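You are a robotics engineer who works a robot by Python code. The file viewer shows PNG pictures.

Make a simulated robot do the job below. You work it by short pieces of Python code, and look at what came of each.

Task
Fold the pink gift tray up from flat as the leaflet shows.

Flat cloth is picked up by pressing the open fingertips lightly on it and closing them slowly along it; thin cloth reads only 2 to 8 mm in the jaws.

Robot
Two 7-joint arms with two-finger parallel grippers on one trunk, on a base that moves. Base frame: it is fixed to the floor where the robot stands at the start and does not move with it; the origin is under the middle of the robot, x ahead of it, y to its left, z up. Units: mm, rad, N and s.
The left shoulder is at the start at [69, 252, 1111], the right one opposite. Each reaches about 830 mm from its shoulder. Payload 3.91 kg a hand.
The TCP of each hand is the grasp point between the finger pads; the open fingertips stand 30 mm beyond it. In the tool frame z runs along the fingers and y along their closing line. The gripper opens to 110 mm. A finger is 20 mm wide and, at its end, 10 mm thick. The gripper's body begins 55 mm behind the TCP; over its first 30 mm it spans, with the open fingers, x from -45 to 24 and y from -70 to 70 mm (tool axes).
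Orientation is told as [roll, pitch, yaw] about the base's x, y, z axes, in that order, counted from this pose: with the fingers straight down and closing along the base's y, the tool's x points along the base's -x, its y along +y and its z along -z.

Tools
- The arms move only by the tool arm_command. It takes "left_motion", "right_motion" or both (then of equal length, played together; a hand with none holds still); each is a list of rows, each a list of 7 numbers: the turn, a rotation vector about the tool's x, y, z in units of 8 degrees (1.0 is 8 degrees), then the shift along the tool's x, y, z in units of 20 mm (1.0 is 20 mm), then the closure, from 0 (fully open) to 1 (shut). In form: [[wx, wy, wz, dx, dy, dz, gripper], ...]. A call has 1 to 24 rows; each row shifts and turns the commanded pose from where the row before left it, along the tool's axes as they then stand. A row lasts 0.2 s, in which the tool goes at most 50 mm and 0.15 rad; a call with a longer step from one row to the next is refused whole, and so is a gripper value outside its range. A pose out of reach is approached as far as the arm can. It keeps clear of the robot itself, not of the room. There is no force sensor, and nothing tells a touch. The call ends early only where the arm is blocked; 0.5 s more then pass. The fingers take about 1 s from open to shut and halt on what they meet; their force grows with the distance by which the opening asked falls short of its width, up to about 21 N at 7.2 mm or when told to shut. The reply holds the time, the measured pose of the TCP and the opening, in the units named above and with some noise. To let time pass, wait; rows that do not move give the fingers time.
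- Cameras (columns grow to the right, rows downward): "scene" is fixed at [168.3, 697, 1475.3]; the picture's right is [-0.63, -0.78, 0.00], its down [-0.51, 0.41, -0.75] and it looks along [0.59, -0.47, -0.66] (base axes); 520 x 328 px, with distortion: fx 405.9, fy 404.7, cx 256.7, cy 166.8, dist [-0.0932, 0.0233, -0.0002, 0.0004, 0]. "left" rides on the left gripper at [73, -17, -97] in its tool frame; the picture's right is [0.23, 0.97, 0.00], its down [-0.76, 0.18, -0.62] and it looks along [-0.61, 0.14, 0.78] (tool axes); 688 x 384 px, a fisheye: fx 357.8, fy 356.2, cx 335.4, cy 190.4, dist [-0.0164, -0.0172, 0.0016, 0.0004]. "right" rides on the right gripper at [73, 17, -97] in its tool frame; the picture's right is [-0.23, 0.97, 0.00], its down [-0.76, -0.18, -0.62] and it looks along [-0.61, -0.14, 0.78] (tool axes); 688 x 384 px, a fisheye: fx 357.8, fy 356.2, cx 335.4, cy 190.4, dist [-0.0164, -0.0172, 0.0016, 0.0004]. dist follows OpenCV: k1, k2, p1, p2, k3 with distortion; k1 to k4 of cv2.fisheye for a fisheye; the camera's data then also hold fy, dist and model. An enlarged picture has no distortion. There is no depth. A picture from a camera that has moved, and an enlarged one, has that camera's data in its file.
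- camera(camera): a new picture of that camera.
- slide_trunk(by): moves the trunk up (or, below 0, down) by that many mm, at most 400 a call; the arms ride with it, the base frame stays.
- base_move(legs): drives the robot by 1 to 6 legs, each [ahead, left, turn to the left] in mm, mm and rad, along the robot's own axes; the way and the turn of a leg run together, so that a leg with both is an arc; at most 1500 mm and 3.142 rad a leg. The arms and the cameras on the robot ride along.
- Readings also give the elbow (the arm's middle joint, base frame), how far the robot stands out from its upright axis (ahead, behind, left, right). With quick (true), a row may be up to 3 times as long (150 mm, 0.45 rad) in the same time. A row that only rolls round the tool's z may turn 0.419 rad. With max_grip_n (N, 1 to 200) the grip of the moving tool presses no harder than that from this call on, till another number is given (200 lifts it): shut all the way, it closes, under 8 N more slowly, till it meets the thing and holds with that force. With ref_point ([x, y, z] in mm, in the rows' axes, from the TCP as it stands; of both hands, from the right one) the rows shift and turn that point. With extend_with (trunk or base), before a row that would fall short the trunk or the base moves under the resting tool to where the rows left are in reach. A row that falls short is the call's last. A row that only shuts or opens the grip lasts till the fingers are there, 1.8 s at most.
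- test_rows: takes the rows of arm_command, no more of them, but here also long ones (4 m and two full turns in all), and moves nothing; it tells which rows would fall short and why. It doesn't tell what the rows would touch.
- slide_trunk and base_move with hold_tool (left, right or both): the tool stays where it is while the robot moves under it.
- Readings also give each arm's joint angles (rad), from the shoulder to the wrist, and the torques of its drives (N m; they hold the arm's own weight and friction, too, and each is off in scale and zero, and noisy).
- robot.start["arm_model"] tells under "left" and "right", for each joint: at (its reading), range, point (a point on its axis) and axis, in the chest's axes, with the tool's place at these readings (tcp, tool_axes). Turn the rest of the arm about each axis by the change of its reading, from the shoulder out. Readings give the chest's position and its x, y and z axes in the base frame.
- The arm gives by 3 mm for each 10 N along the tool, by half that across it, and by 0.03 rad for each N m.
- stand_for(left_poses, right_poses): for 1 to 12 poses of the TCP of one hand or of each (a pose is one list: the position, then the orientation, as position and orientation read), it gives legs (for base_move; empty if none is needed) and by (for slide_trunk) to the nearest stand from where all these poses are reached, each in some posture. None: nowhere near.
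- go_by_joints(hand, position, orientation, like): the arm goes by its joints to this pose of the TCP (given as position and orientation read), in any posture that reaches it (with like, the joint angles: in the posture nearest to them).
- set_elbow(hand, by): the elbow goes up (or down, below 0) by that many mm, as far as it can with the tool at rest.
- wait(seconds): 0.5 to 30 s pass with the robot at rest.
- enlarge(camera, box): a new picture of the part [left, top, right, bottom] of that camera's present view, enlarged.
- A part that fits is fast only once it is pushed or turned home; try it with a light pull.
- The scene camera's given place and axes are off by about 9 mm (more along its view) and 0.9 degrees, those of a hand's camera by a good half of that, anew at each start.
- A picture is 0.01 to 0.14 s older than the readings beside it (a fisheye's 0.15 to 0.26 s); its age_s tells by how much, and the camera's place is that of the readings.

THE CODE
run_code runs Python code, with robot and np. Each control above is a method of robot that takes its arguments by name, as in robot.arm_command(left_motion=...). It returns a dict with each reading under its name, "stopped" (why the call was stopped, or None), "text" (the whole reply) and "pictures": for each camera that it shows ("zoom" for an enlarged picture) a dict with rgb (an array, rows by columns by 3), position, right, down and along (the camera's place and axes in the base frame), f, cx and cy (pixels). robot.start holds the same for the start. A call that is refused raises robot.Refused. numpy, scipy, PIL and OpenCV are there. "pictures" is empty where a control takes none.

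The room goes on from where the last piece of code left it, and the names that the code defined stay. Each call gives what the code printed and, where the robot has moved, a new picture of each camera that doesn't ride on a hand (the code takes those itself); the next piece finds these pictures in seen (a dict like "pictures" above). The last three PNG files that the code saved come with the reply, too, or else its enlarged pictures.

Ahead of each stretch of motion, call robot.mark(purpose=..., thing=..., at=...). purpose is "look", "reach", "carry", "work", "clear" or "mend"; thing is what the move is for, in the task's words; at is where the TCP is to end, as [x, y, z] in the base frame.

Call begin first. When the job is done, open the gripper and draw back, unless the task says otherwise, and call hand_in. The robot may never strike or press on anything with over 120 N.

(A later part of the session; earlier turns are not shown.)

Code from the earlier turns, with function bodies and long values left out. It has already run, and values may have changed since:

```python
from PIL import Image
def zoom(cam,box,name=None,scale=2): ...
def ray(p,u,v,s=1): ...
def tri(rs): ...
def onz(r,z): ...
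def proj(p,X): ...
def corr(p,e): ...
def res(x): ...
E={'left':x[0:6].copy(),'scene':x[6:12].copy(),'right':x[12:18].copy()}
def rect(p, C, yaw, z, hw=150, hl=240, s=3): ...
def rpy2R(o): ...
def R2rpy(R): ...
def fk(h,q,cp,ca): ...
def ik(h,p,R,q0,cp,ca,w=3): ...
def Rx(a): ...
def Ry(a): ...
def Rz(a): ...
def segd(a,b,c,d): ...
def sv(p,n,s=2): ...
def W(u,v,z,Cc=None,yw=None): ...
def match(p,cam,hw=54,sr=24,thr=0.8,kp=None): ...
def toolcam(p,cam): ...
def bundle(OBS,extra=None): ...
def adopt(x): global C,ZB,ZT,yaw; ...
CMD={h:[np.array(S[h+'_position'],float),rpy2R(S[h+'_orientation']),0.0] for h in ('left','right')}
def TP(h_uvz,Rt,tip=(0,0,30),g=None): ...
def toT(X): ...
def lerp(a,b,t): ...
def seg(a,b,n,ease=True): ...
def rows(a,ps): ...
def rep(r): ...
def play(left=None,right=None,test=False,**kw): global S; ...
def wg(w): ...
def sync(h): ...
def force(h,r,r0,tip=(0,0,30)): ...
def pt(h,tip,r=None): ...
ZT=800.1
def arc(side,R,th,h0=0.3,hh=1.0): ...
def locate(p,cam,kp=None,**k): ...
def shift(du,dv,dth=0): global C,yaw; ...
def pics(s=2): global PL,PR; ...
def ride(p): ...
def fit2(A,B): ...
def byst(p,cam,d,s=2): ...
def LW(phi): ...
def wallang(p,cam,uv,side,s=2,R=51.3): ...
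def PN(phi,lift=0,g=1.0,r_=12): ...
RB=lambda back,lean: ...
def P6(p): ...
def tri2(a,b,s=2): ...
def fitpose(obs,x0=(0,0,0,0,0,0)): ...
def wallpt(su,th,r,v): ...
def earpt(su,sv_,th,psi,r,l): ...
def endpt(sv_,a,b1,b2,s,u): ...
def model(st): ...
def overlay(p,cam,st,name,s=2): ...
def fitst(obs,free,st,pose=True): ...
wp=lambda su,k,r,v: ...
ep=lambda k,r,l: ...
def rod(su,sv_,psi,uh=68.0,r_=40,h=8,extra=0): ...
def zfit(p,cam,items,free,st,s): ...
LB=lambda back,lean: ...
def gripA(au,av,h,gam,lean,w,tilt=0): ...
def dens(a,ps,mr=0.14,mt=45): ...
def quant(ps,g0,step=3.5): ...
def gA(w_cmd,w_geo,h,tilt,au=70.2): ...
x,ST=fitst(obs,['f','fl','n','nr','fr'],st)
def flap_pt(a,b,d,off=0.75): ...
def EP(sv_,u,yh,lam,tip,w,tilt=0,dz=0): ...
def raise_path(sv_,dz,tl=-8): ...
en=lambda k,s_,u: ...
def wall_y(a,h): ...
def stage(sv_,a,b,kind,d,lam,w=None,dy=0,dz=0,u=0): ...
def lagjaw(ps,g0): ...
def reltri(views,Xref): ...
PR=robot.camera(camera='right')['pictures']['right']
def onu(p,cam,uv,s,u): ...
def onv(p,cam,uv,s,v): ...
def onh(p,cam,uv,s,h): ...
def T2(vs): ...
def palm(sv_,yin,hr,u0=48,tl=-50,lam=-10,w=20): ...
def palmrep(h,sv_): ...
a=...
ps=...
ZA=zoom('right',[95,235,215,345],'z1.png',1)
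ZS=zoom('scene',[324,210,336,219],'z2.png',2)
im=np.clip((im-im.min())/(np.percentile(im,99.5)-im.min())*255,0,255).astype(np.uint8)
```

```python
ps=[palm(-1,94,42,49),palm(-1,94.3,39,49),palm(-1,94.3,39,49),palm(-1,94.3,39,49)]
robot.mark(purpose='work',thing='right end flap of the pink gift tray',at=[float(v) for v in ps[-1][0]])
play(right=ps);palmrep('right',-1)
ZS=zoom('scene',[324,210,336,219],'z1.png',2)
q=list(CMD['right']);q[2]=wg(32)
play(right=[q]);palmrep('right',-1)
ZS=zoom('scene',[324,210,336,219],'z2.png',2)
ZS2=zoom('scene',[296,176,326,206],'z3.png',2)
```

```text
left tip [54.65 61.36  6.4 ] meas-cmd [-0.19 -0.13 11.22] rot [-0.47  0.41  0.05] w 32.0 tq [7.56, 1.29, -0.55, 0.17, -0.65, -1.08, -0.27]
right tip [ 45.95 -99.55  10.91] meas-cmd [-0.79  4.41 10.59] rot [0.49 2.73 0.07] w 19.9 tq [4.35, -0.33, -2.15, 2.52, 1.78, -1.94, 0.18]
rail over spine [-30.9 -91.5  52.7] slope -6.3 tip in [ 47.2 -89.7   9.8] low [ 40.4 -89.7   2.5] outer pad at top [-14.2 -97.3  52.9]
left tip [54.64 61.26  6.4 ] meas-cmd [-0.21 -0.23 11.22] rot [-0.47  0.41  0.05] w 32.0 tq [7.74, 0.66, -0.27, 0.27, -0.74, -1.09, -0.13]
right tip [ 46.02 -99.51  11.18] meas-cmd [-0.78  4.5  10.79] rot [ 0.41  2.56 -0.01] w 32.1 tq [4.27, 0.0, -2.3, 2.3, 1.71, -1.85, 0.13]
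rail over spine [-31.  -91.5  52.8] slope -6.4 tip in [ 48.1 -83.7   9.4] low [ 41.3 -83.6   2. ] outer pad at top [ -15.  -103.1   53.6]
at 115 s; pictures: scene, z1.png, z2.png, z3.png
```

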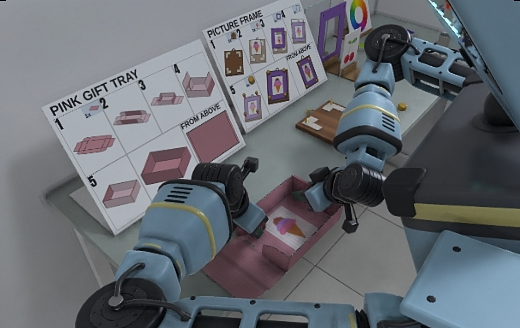

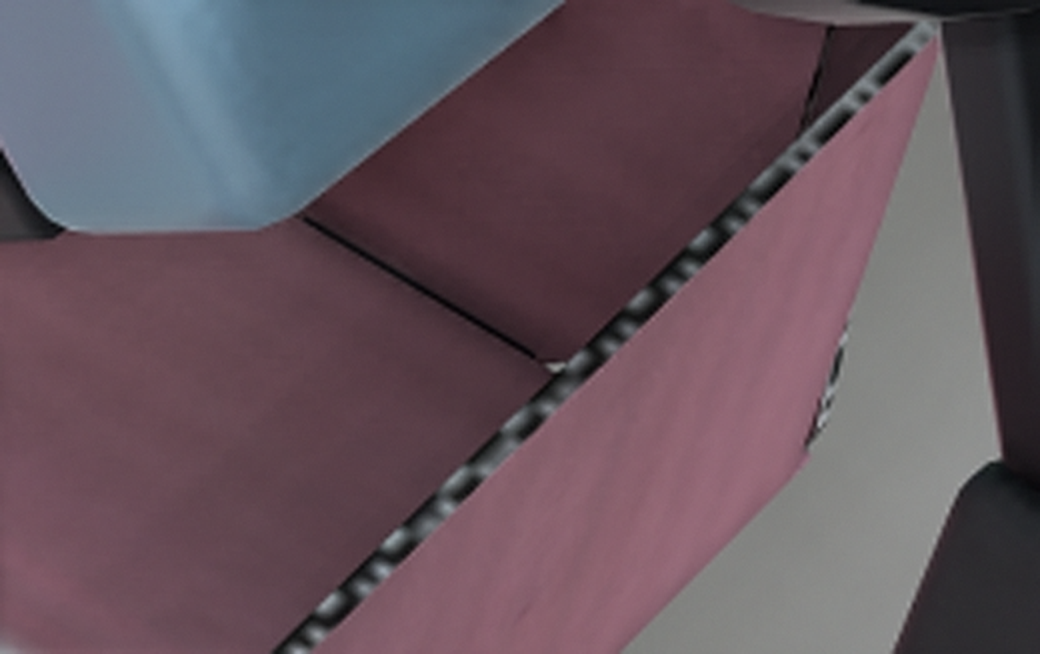

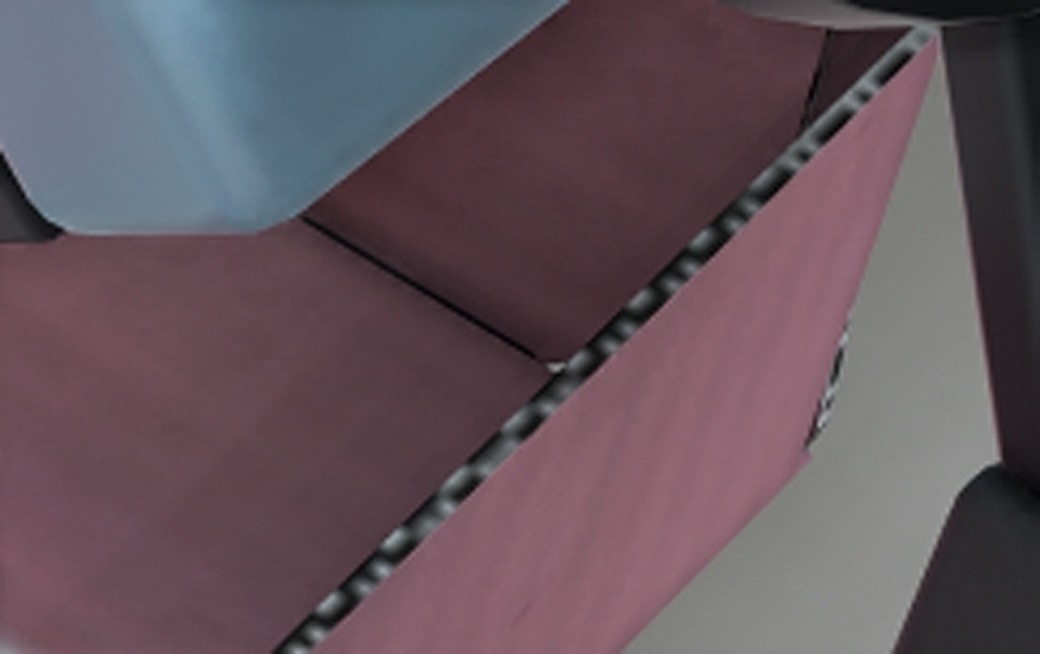

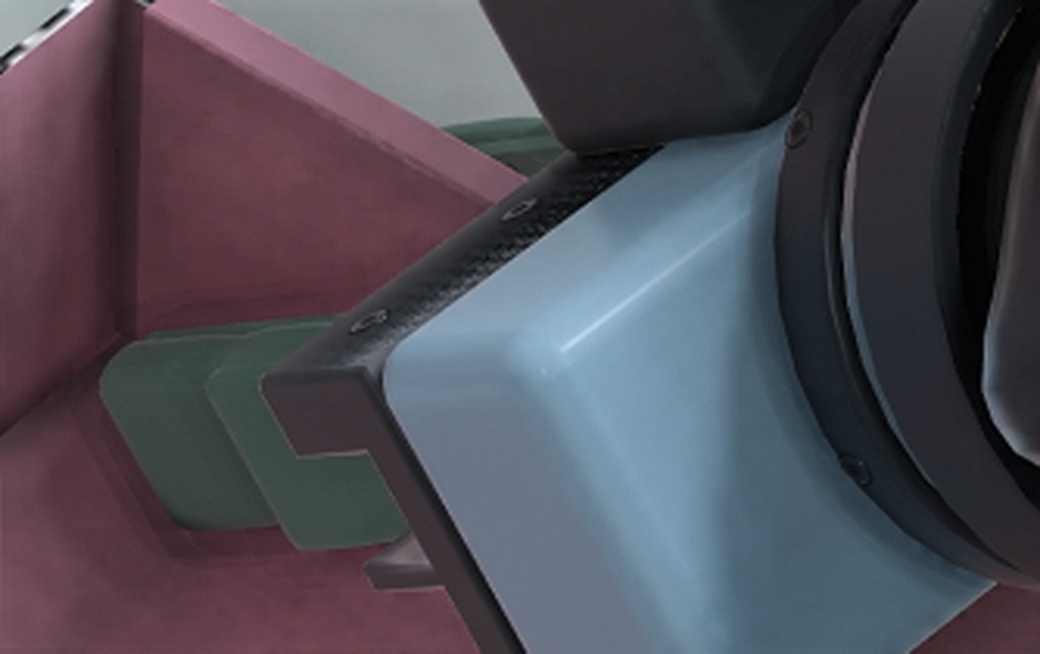

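```python
ps=[]
for yin,hr in ((93,45),(91.8,51),(90.7,57),(90.5,65)):
    q=palm(-1,yin,hr,49);q[2]=wg(32);ps.append(q)
robot.mark(purpose='clear',thing='right end flap of the pink gift tray',at=[float(v) for v in ps[-1][0]])
play(right=ps+[ps[-1]]*2);palmrep('right',-1)
ZS=zoom('scene',[324,210,336,219],'z1.png',2)
ZS2=zoom('scene',[290,166,330,206],'z2.png',2)
ZA=zoom('right',[75,225,195,325],'z3.png',1)
```

```text
left tip [54.62 61.23  6.31] meas-cmd [-0.21 -0.23 11.12] rot [-0.52  0.46  0.08] w 32.0 tq [8.13, 1.39, 0.25, -0.38, -1.03, -0.73, -0.24]
right tip [ 47.74 -99.42  25.65] meas-cmd [-0.03  1.   -1.48] rot [-0.16 -0.31 -0.03] w 32.1 tq [15.6, -0.22, 6.4, 2.52, -0.48, 0.74, -0.05]
rail over spine [-31.3 -91.5  63.3] slope -6.6 tip in [ 49.9 -83.6  23.8] low [ 43.5 -83.6  16.1] outer pad at top [ -15.4 -102.6   65. ]
at 116 s; pictures: scene, z1.png, z2.png, z3.png
```

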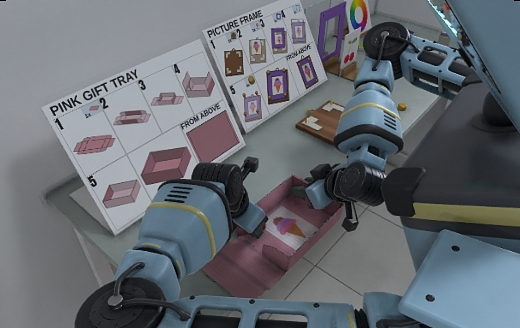

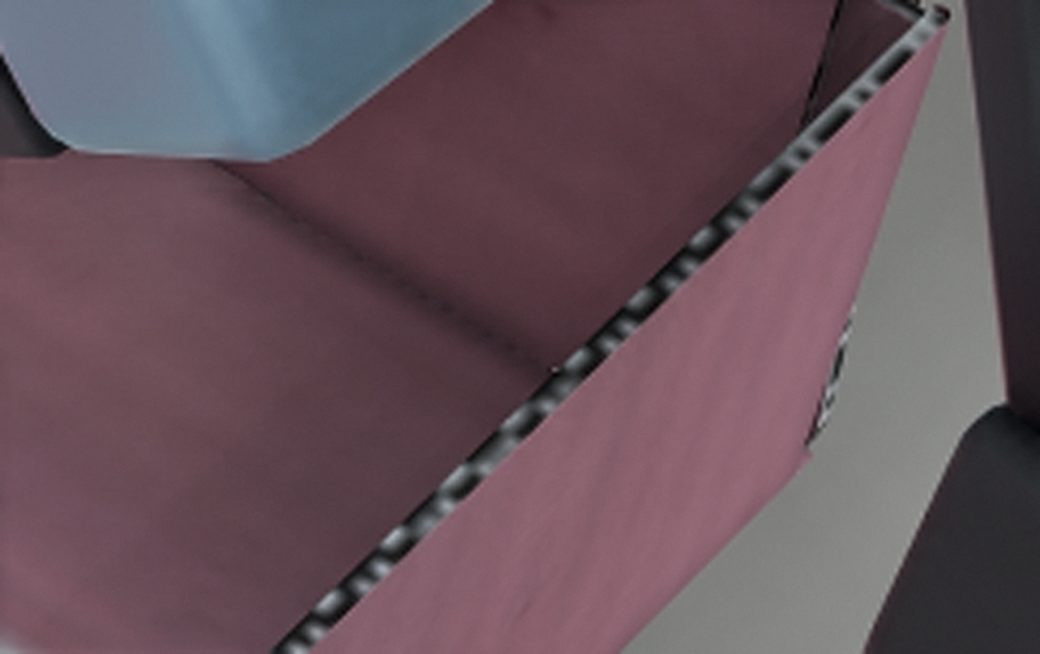

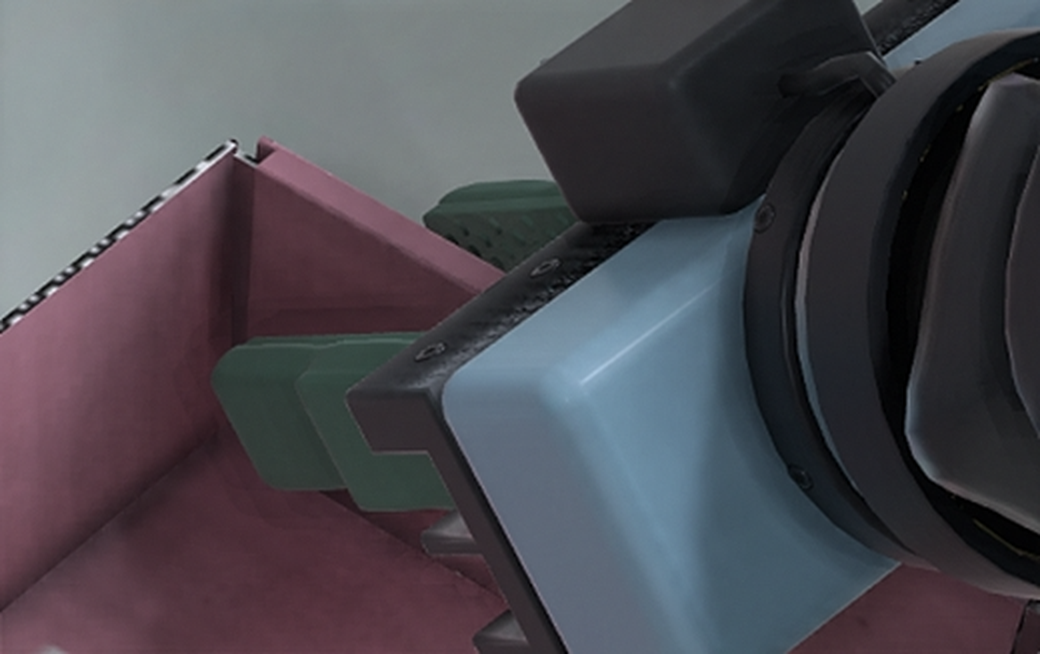

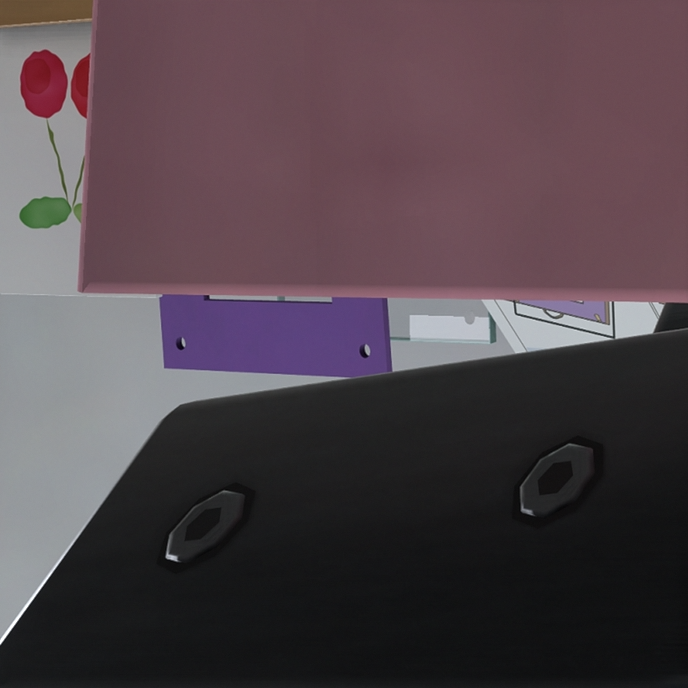

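```python
RH=RB(0,20)
r_up=EP(-1,36,(90,72),2,(0,0,30),26,-30)
r_in=TP((16,-48,68),Ry(-10)@Rx(15),g=wg(4))
r_dn=TP((12,-38,24),RH,g=1.0)
r_hold=TP((12,-38,-3.5),RH,g=1.0)
q1=palm(-1,90.5,88,46);q1=EP(-1,43,(99,52),-5,(0,0,30),32,-42)
rp=dens(CMD['right'],[q1,r_up,r_in,r_dn],mr=0.13,mt=30)+[TP((12,-38,12),RH,g=1.0),TP((12,-38,4),RH,g=1.0),r_hold]
for q in rp:
    w=(1-q[2])*110
    print([toT(q[0]+q[1]@np.array(t,float)).round(0).tolist() for t in ((10,-w/2,30),(10,w/2,30),(0,-w/2-16,-20),(73,17,-97))],round(w))
play(right=rp,test=True)
```

```text
[[37.0, -116.0, 34.0], [40.0, -84.0, 31.0], [7.0, -125.0, 77.0], [-94.0, -66.0, 73.0]] 32
[[35.0, -115.0, 46.0], [37.0, -83.0, 44.0], [8.0, -127.0, 91.0], [-95.0, -71.0, 96.0]] 32
[[31.0, -109.0, 56.0], [32.0, -80.0, 56.0], [10.0, -124.0, 103.0], [-94.0, -74.0, 121.0]] 29
[[28.0, -103.0, 67.0], [27.0, -77.0, 67.0], [12.0, -121.0, 114.0], [-91.0, -77.0, 146.0]] 26
[[22.0, -90.0, 65.0], [22.0, -69.0, 67.0], [11.0, -110.0, 113.0], [-89.0, -74.0, 156.0]] 20
[[17.0, -76.0, 65.0], [16.0, -61.0, 67.0], [10.0, -100.0, 112.0], [-86.0, -70.0, 165.0]] 15
[[12.0, -63.0, 65.0], [11.0, -54.0, 67.0], [9.0, -89.0, 112.0], [-83.0, -67.0, 173.0]] 10
[[6.0, -50.0, 66.0], [6.0, -46.0, 67.0], [8.0, -78.0, 111.0], [-78.0, -64.0, 180.0]] 4
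[[4.0, -44.0, 45.0], [4.0, -42.0, 45.0], [10.0, -74.0, 88.0], [-70.0, -65.0, 165.0]] 2
[[2.0, -38.0, 24.0], [2.0, -38.0, 24.0], [12.0, -70.0, 66.0], [-61.0, -65.0, 149.0]] 0
[[2.0, -38.0, 12.0], [2.0, -38.0, 12.0], [12.0, -70.0, 54.0], [-61.0, -65.0, 137.0]] 0
[[2.0, -38.0, 4.0], [2.0, -38.0, 4.0], [12.0, -70.0, 46.0], [-61.0, -65.0, 129.0]] 0
[[2.0, -38.0, -4.0], [2.0, -38.0, -4.0], [12.0, -70.0, 38.0], [-61.0, -65.0, 122.0]] 0
every row is in reach
at 116 s; pictures: scene
```

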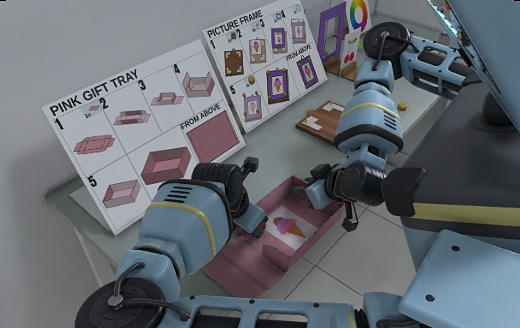

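```python
r_up=EP(-1,36,(92,80),2,(0,0,30),26,-29)
r_in=TP((16,-50,76),Ry(-10)@Rx(15),g=wg(4))
q1=EP(-1,43,(99,55),-5,(0,0,30),32,-42)
rp=dens(CMD['right'],[q1,r_up,r_in,r_dn],mr=0.135,mt=30)+[TP((12,-38,12),RH,g=1.0),TP((12,-38,4),RH,g=1.0),r_hold]
robot.mark(purpose='reach',thing='floor of the pink gift tray',at=[float(v) for v in r_hold[0]])
play(right=rp)
lp=[gripA(70.4,62,5,90,24,32,-1.5),gripA(71,66,14,90,24,32,-1),gripA(72.5,76,24,90,24,32),gripA(74,88,36,90,24,32),gripA(75,101,50,90,24,32),gripA(75,116,68,88,24,32)]
Lpre=EP(1,-62,(226,26),25,(0,10,30),0,-8,1)
a=lp[-1];mid=[]
n=12
for i in range(1,n+1):
    t=i/n;q=lerp(a,Lpre,t);q[0]=q[0]+[0,0,32*np.sin(np.pi*t)*(1-0.3*t)];q[2]=float(np.clip(wg(32)+(1-wg(32))*t*1.6,0,1));mid.append(q)
lp=lp+mid
for q in lp:
    w=(1-q[2])*110
    print([toT(q[0]+q[1]@np.array(t,float)).round(0).tolist() for t in ((0,-w/2,30),(0,w/2,30),(73,-17,-97))],round(w))
rpL=raise_path(1,1)
play(left=lp,test=True)
ZS2=zoom('scene',[290,166,350,226],'z2.png',2)
pics()
```

```text
left tip [54.68 61.19  6.29] meas-cmd [-0.22 -0.33 11.12] rot [-0.41  0.3   0.1 ] w 32.0 tq [7.79, 0.04, -0.14, 0.39, -0.64, -0.87, -0.18]
right tip [ 12.51 -37.56   3.55] meas-cmd [0.23 0.33 7.01] rot [ 0.23 -0.57  0.05] w 0.0 tq [10.76, -0.16, 1.88, 2.11, 0.02, 0.37, -0.11]
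[[70.0, 62.0, 5.0], [38.0, 62.0, 4.0], [68.0, 47.0, 151.0]] 32
[[71.0, 66.0, 14.0], [39.0, 66.0, 13.0], [69.0, 51.0, 160.0]] 32
[[72.0, 76.0, 24.0], [40.0, 76.0, 24.0], [73.0, 61.0, 170.0]] 32
[[74.0, 88.0, 36.0], [42.0, 88.0, 36.0], [75.0, 73.0, 182.0]] 32
[[75.0, 101.0, 50.0], [43.0, 101.0, 50.0], [76.0, 86.0, 196.0]] 32
[[75.0, 116.0, 68.0], [43.0, 117.0, 68.0], [73.0, 101.0, 214.0]] 32
[[63.0, 125.0, 73.0], [35.0, 129.0, 71.0], [52.0, 109.0, 218.0]] 28
[[50.0, 134.0, 77.0], [28.0, 140.0, 74.0], [31.0, 118.0, 221.0]] 23
[[38.0, 143.0, 79.0], [20.0, 150.0, 75.0], [10.0, 129.0, 222.0]] 19
[[25.0, 153.0, 79.0], [13.0, 160.0, 76.0], [-11.0, 141.0, 221.0]] 15
[[13.0, 164.0, 77.0], [5.0, 170.0, 74.0], [-32.0, 154.0, 217.0]] 11
[[1.0, 174.0, 73.0], [-3.0, 179.0, 71.0], [-52.0, 168.0, 210.0]] 6
[[-10.0, 186.0, 67.0], [-12.0, 187.0, 66.0], [-71.0, 184.0, 201.0]] 2
[[-21.0, 196.0, 60.0], [-21.0, 196.0, 60.0], [-89.0, 200.0, 190.0]] 0
[[-31.0, 206.0, 51.0], [-31.0, 206.0, 51.0], [-107.0, 217.0, 177.0]] 0
[[-41.0, 216.0, 42.0], [-41.0, 216.0, 42.0], [-123.0, 235.0, 163.0]] 0
[[-51.0, 225.0, 32.0], [-51.0, 225.0, 32.0], [-137.0, 254.0, 149.0]] 0
[[-61.0, 235.0, 23.0], [-61.0, 235.0, 23.0], [-151.0, 273.0, 134.0]] 0
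every row is in reach
at 119 s; pictures: scene, z2.png, l.png, r.png
```

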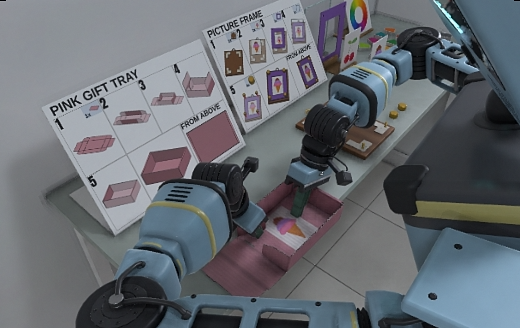

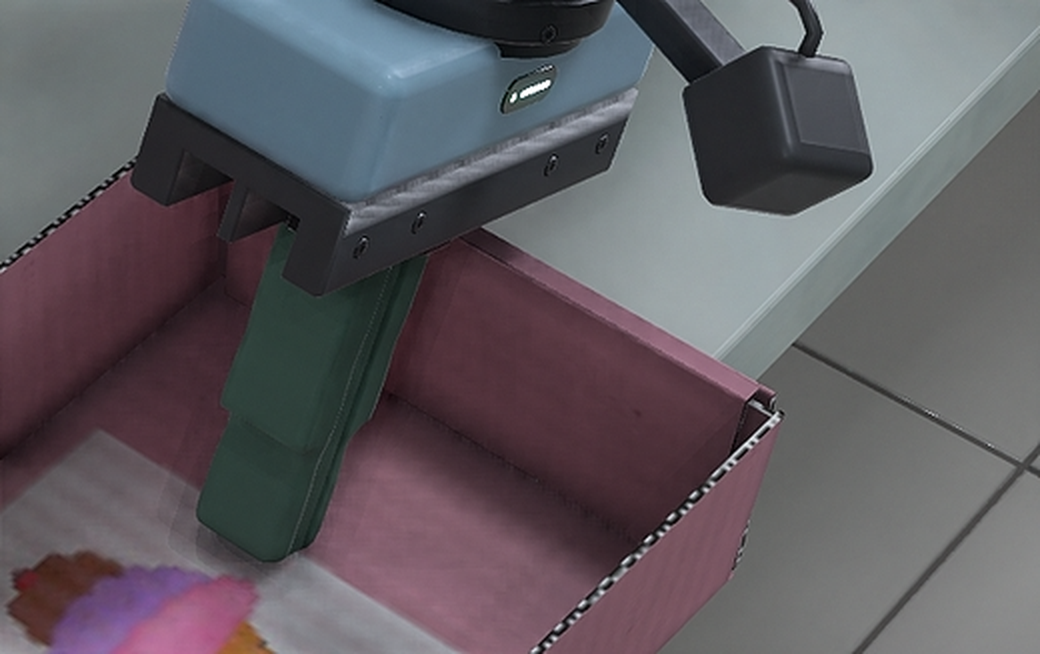

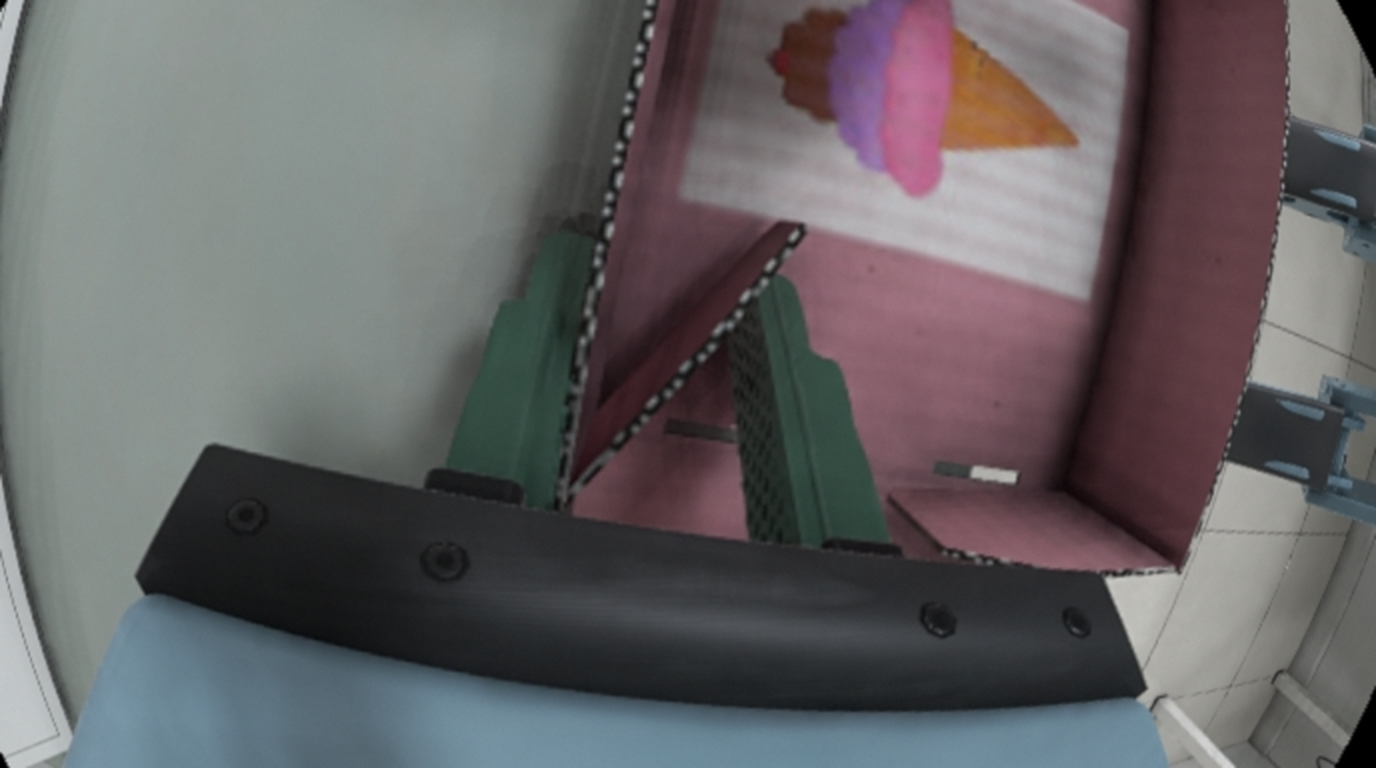

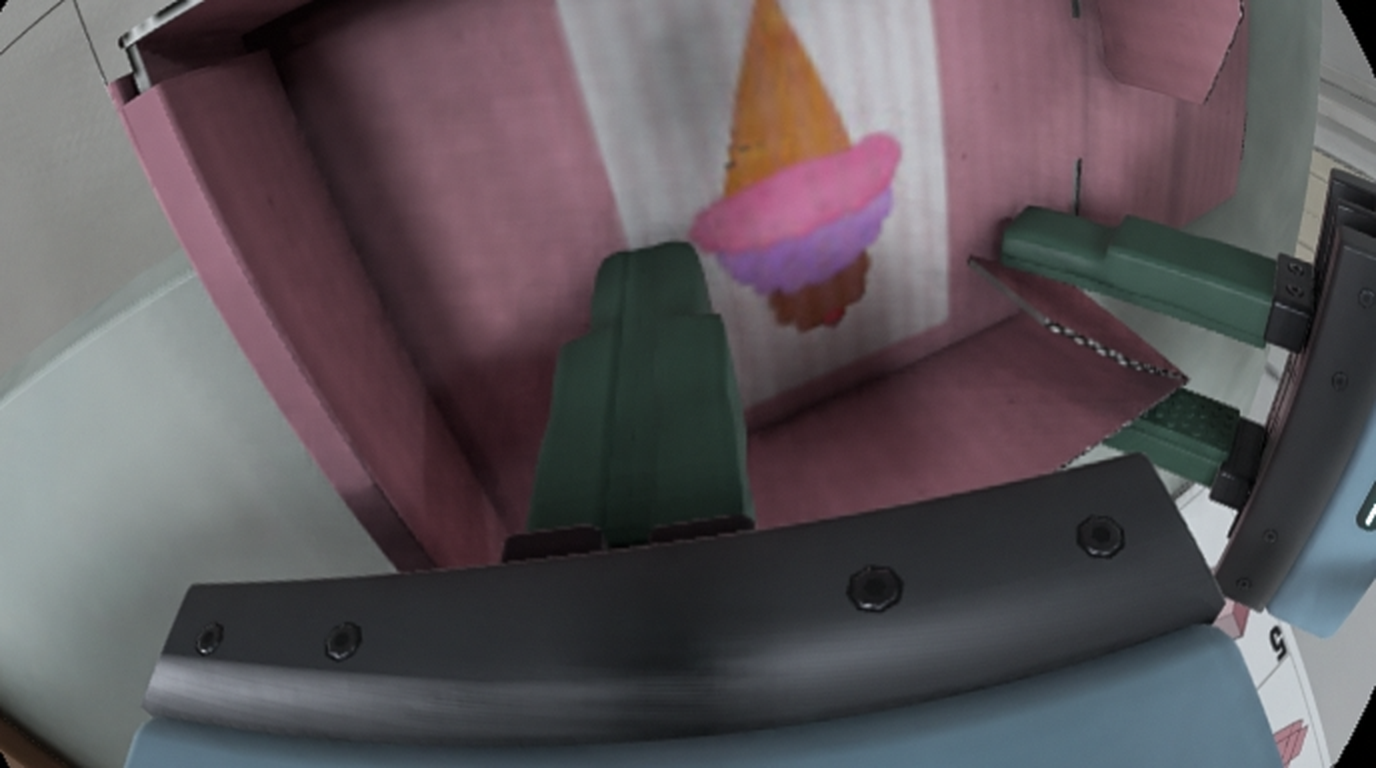

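```python
robot.mark(purpose='reach',thing='left end panel of the pink gift tray',at=[float(v) for v in lp[-1][0]])
play(left=lp+[lp[-1]]*2)
pics();zoom('scene',[190,170,350,300],'z.png',2)
```

```text
left tip [-60.99 235.    20.98] meas-cmd [ 0.39 -0.05 -1.84] rot [ 0.02 -0.19 -0.29] w 0.0 tq [9.35, 2.77, 6.73, 1.23, 0.14, 0.33, -0.01]
right tip [ 12.52 -37.48   3.55] meas-cmd [0.35 0.41 7.01] rot [ 0.23 -0.34 -0.01] w 0.0 tq [10.22, -0.22, 1.92, 0.76, -0.25, 0.47, -0.13]
at 123 s; pictures: scene, l.png, r.png, z.png
```

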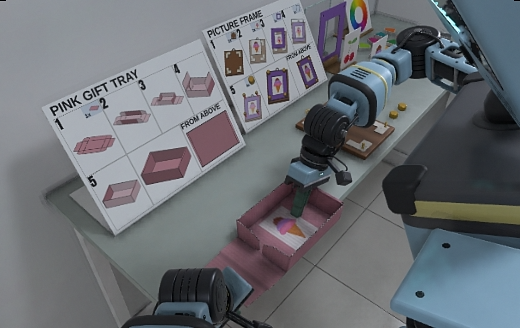

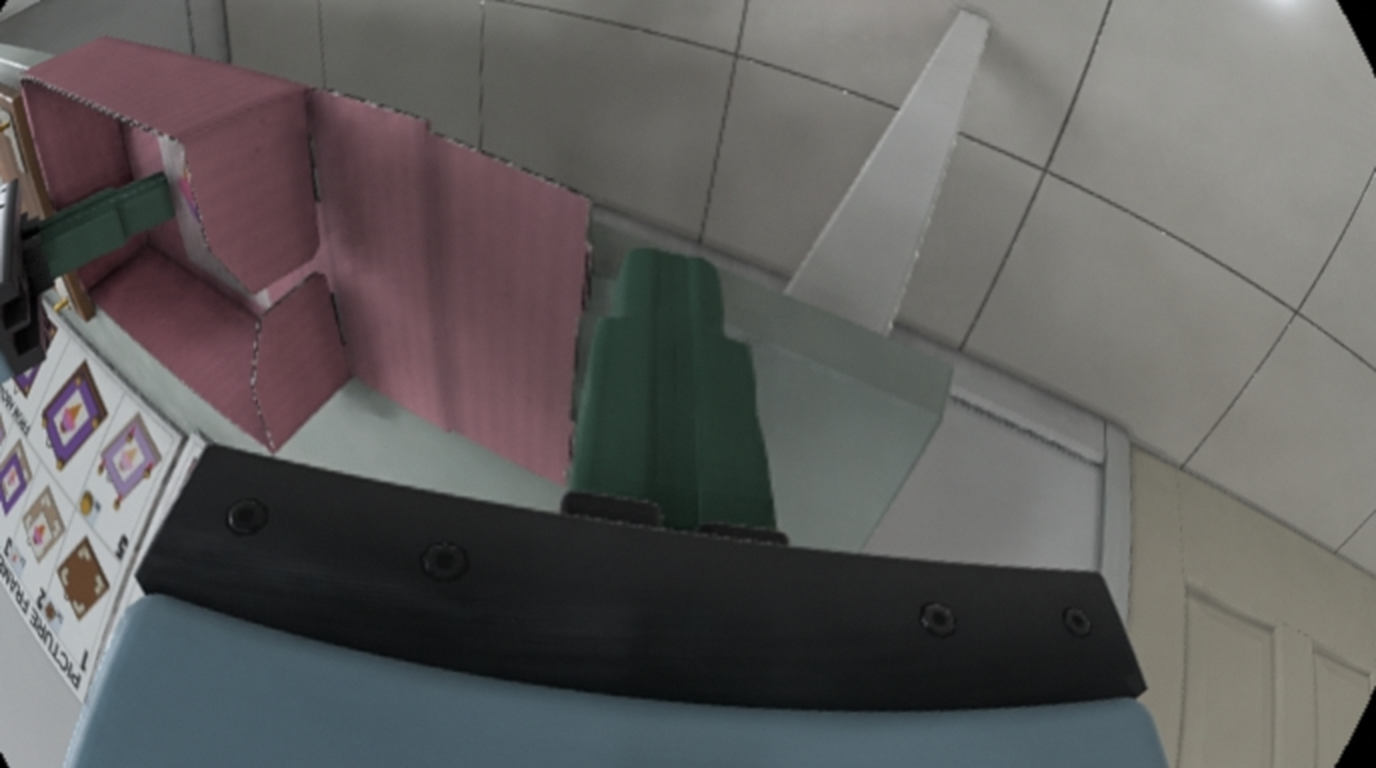

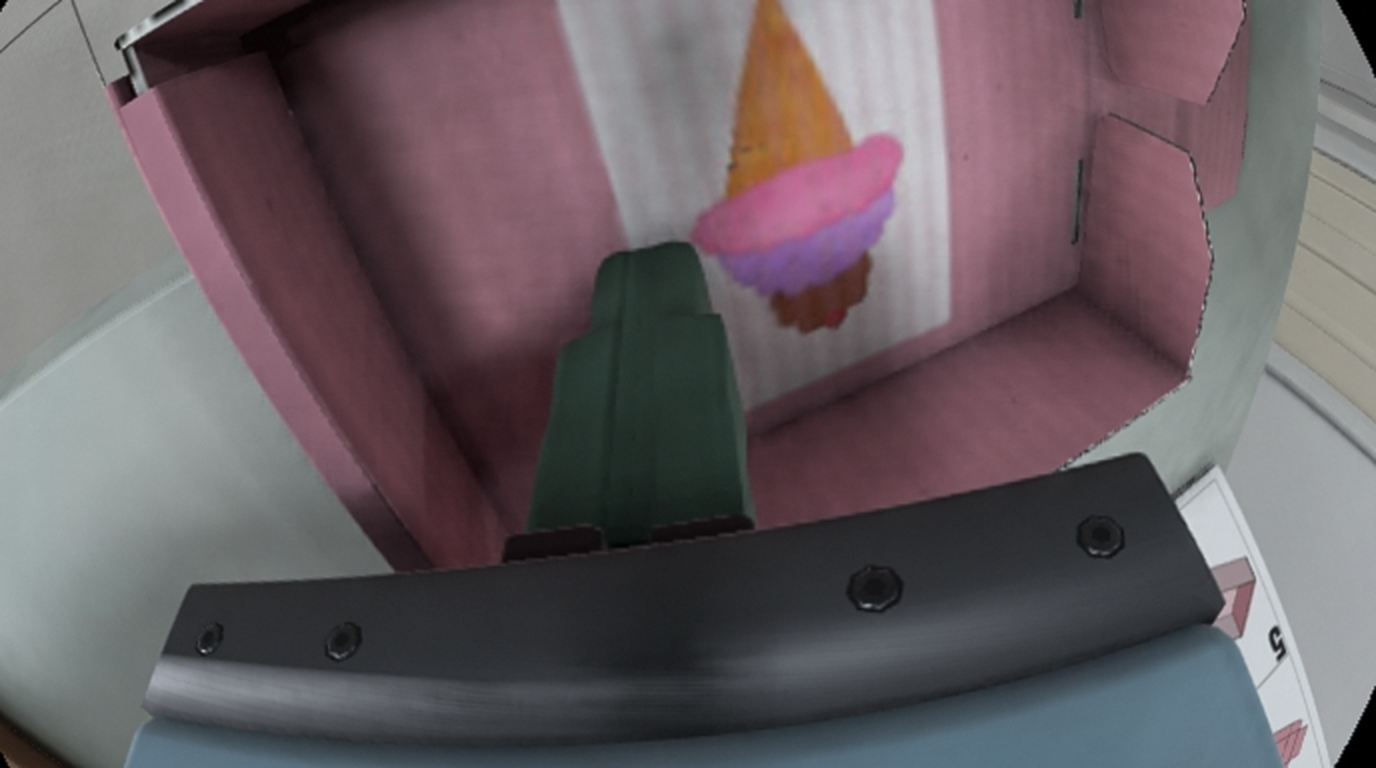

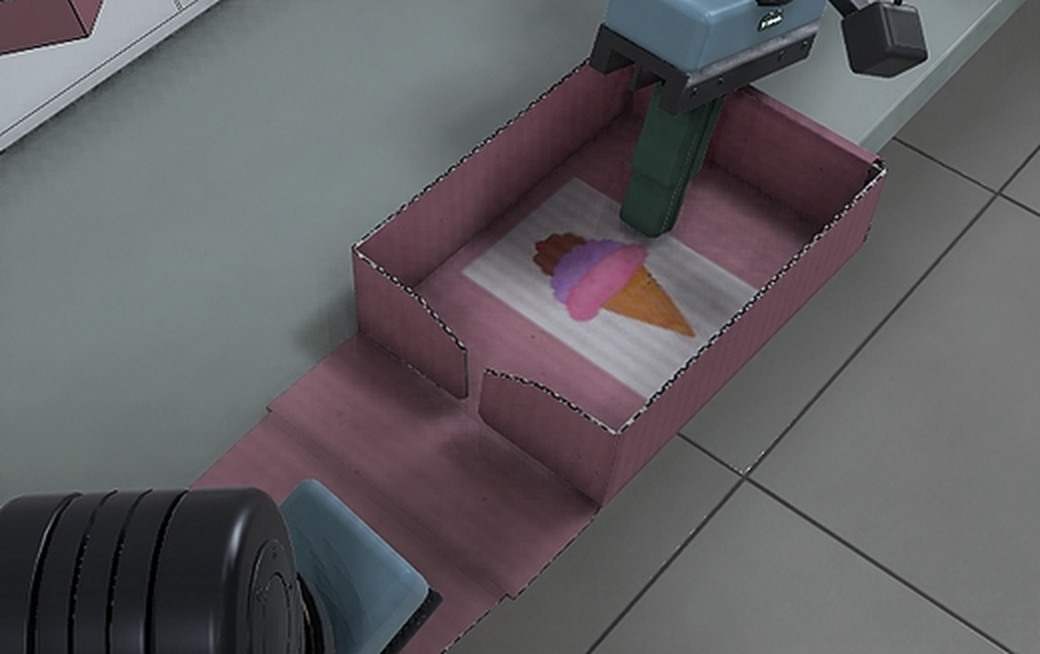

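```python
ZL=zoom('left',[255,70,385,200],'z1.png',1)
st=dict(ST);st.update(n=83,f=87,fl=88)
overlay(PL,'left',st,'z2.png');overlay(PR,'right',st,'z3.png')
print('flap near corner',onh(PL,'left',(590,197),2,1.5),'far corner',onh(PL,'left',(566,484),2,1.5),'wall corner',onh(PL,'left',(430,120),2,1.5),onh(PL,'left',(452,432),2,1.5))
print('table corner',onh(PL,'left',(943,412),2,0),onh(PL,'left',(730,335),2,0))
```

```text
flap near corner [-61.88 201.27   1.5 ] far corner [ 58.82 201.62   1.5 ] wall corner [-68.14 148.02   1.5 ] [ 65.38 148.19   1.5 ]
table corner [-43.1  301.39   0.  ] [-37.15 244.47   0.  ]
at 123 s; pictures: z1.png, z2.png, z3.png
```

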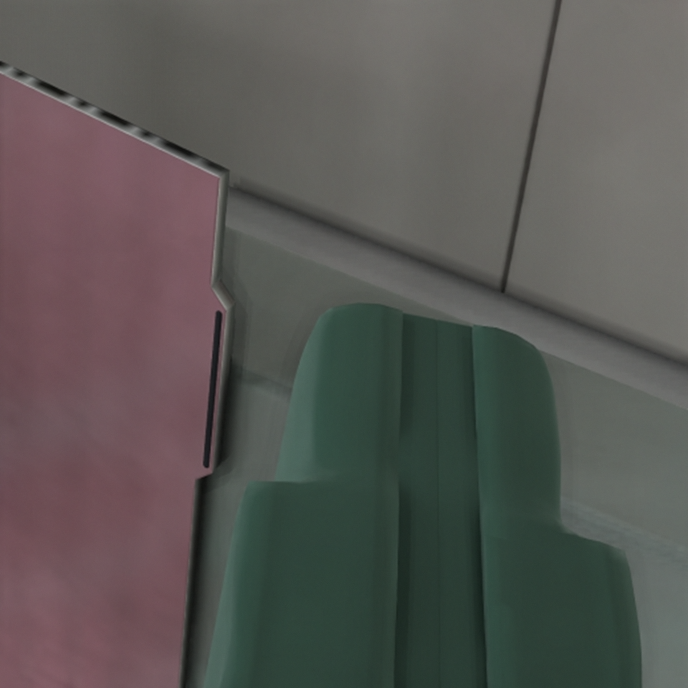

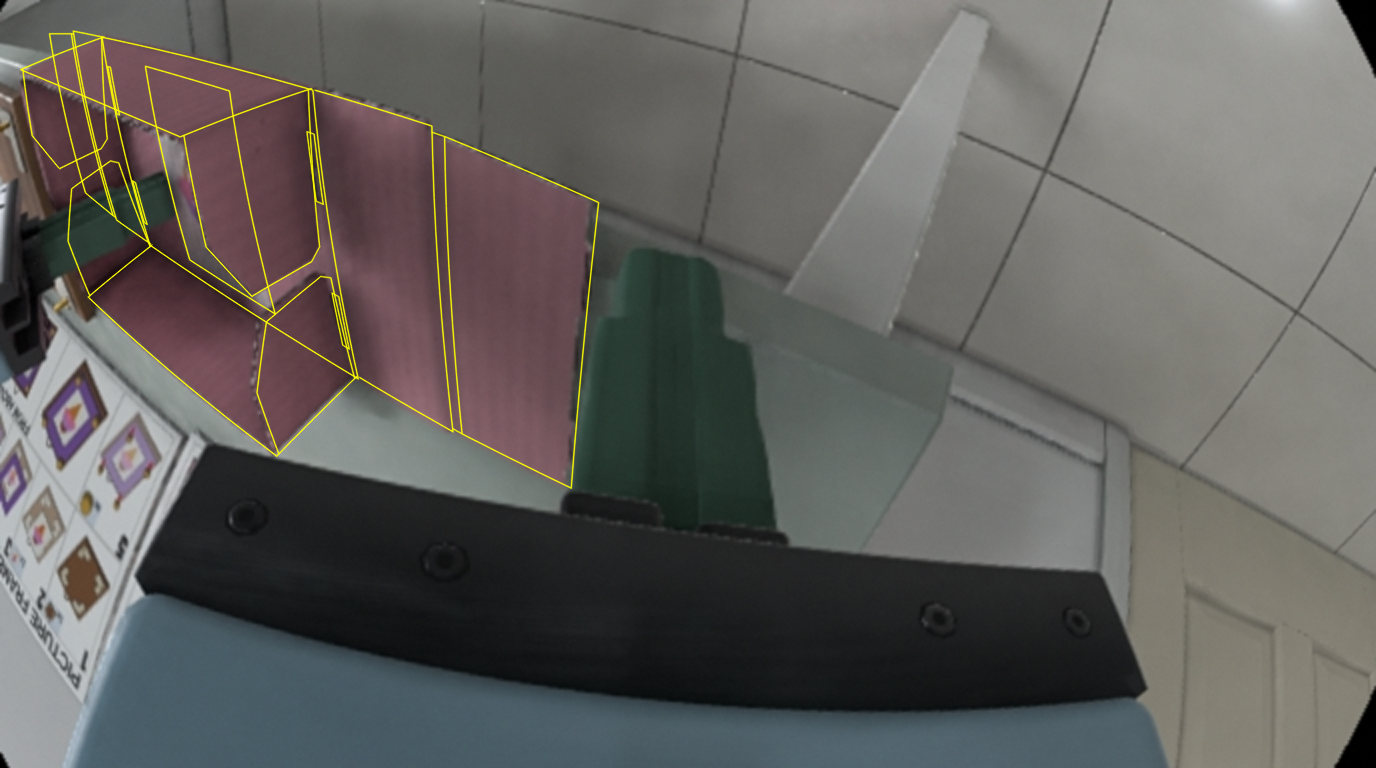

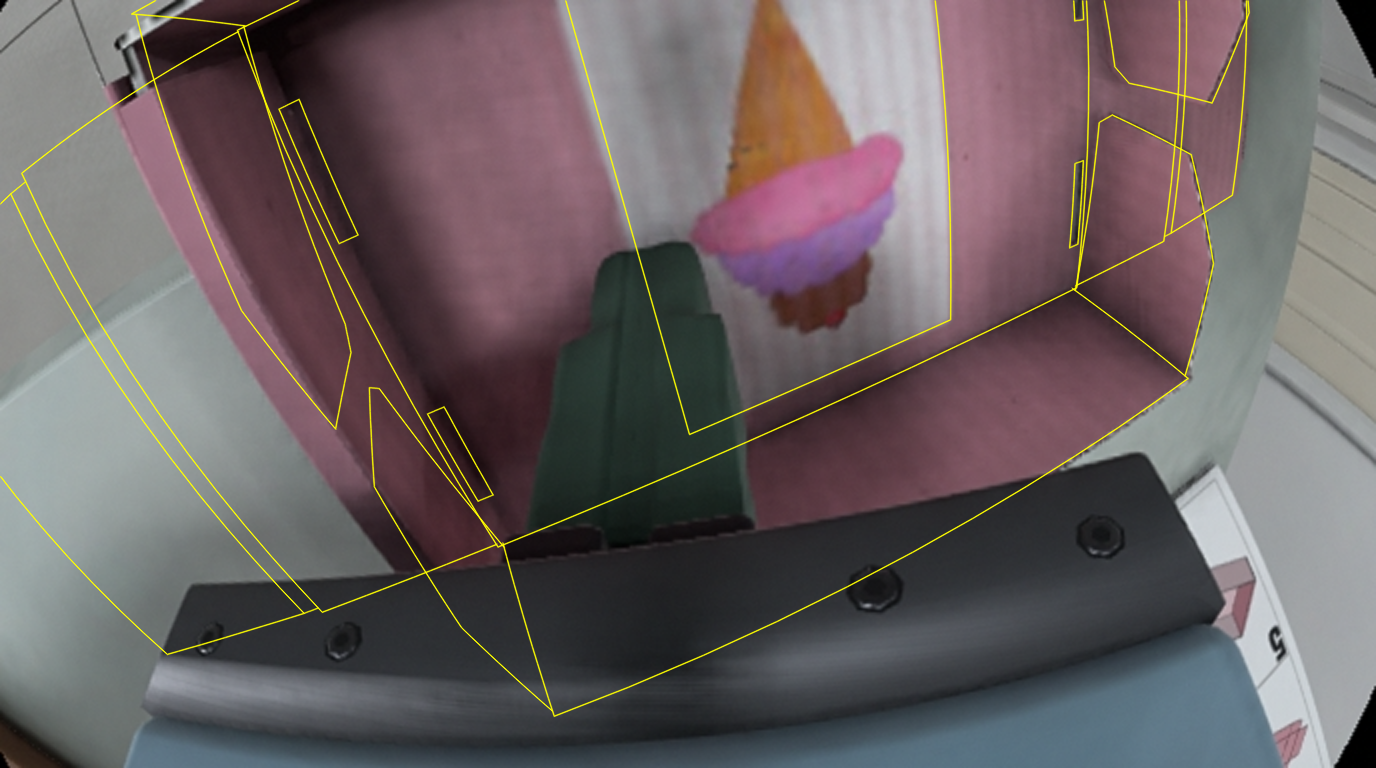

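```python
def raiseL(dz=1.5,tl=-8):
    sv_=1
    ps=[EP(sv_,-58,(217,14),25,(0,10,30),0,tl,dz),EP(sv_,-57,(211,4),25,(0,10,30),0,tl,dz),EP(sv_,-57,(208,-7),25,(0,10,30),0,tl,dz),EP(sv_,-57,(202,-14),25,(0,10,30),0,tl,dz)]
    for a,lam,u in ((0,25,-57),(4,26,-57),(10,28,-56),(17,31,-54),(23,35,-50)):
        ps.append(EP(sv_,u,flap_pt(a,a,49.7),lam,(0,10,16),0,tl,dz))
    for a,b,d,u,tl_ in ((29,29,36,-45,-7),(39,34,33,-38,-6),(50,34,26,-30,-4),(62,31,19,-21,-3),(73,27,14,-12,-1),(81,25,12,-4,0),(85,25,12,0,0),(86,25,12,0,0),(86,25,12,0,0),(86,25,12,0,0)):
        ps.append(EP(sv_,u,flap_pt(a,b,d),38,(0,10,30),0,tl_,dz))
    return ps
lp=raiseL()
print([toT(q[0]+q[1]@np.array([0,-10,30.])).round(0).tolist() for q in lp])
play(left=lp,test=True)
```

```text
[[-58.0, 217.0, 16.0], [-57.0, 211.0, 6.0], [-57.0, 208.0, -6.0], [-57.0, 202.0, -12.0], [-55.0, 196.0, -11.0], [-55.0, 196.0, 0.0], [-54.0, 192.0, 17.0], [-52.0, 184.0, 35.0], [-48.0, 175.0, 50.0], [-45.0, 164.0, 61.0], [-38.0, 149.0, 71.0], [-30.0, 134.0, 73.0], [-21.0, 120.0, 73.0], [-12.0, 109.0, 72.0], [-4.0, 100.0, 71.0], [0.0, 95.0, 71.0], [0.0, 94.0, 71.0], [0.0, 94.0, 71.0], [0.0, 94.0, 71.0]]
every row is in reach
at 123 s; pictures: scene
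```

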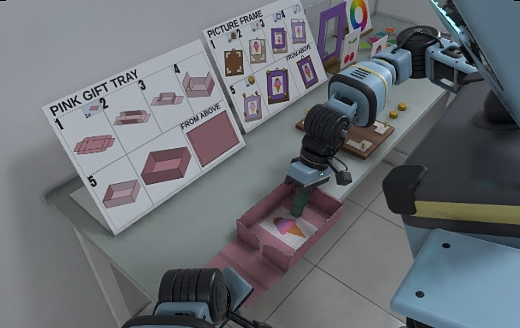

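```python
robot.mark(purpose='work',thing='left end wall of the pink gift tray',at=[float(v) for v in lp[-1][0]])
play(left=lp)
pics();zoom('scene',[190,170,350,300],'z.png',2)
```

```text
left tip [ -0.43 101.19  64.99] meas-cmd [-0.4  -0.83 -0.22] rot [-0.1   0.06 -0.01] w 0.0 tq [13.48, 1.66, 7.87, 2.05, 0.41, 0.64, 0.04]
right tip [ 13.82 -36.86   3.35] meas-cmd [1.65 1.03 6.81] rot [ 0.23 -0.34 -0.01] w 0.0 tq [10.24, -0.22, 1.27, 1.48, -0.13, 0.47, -0.11]
at 127 s; pictures: scene, l.png, r.png, z.png
```

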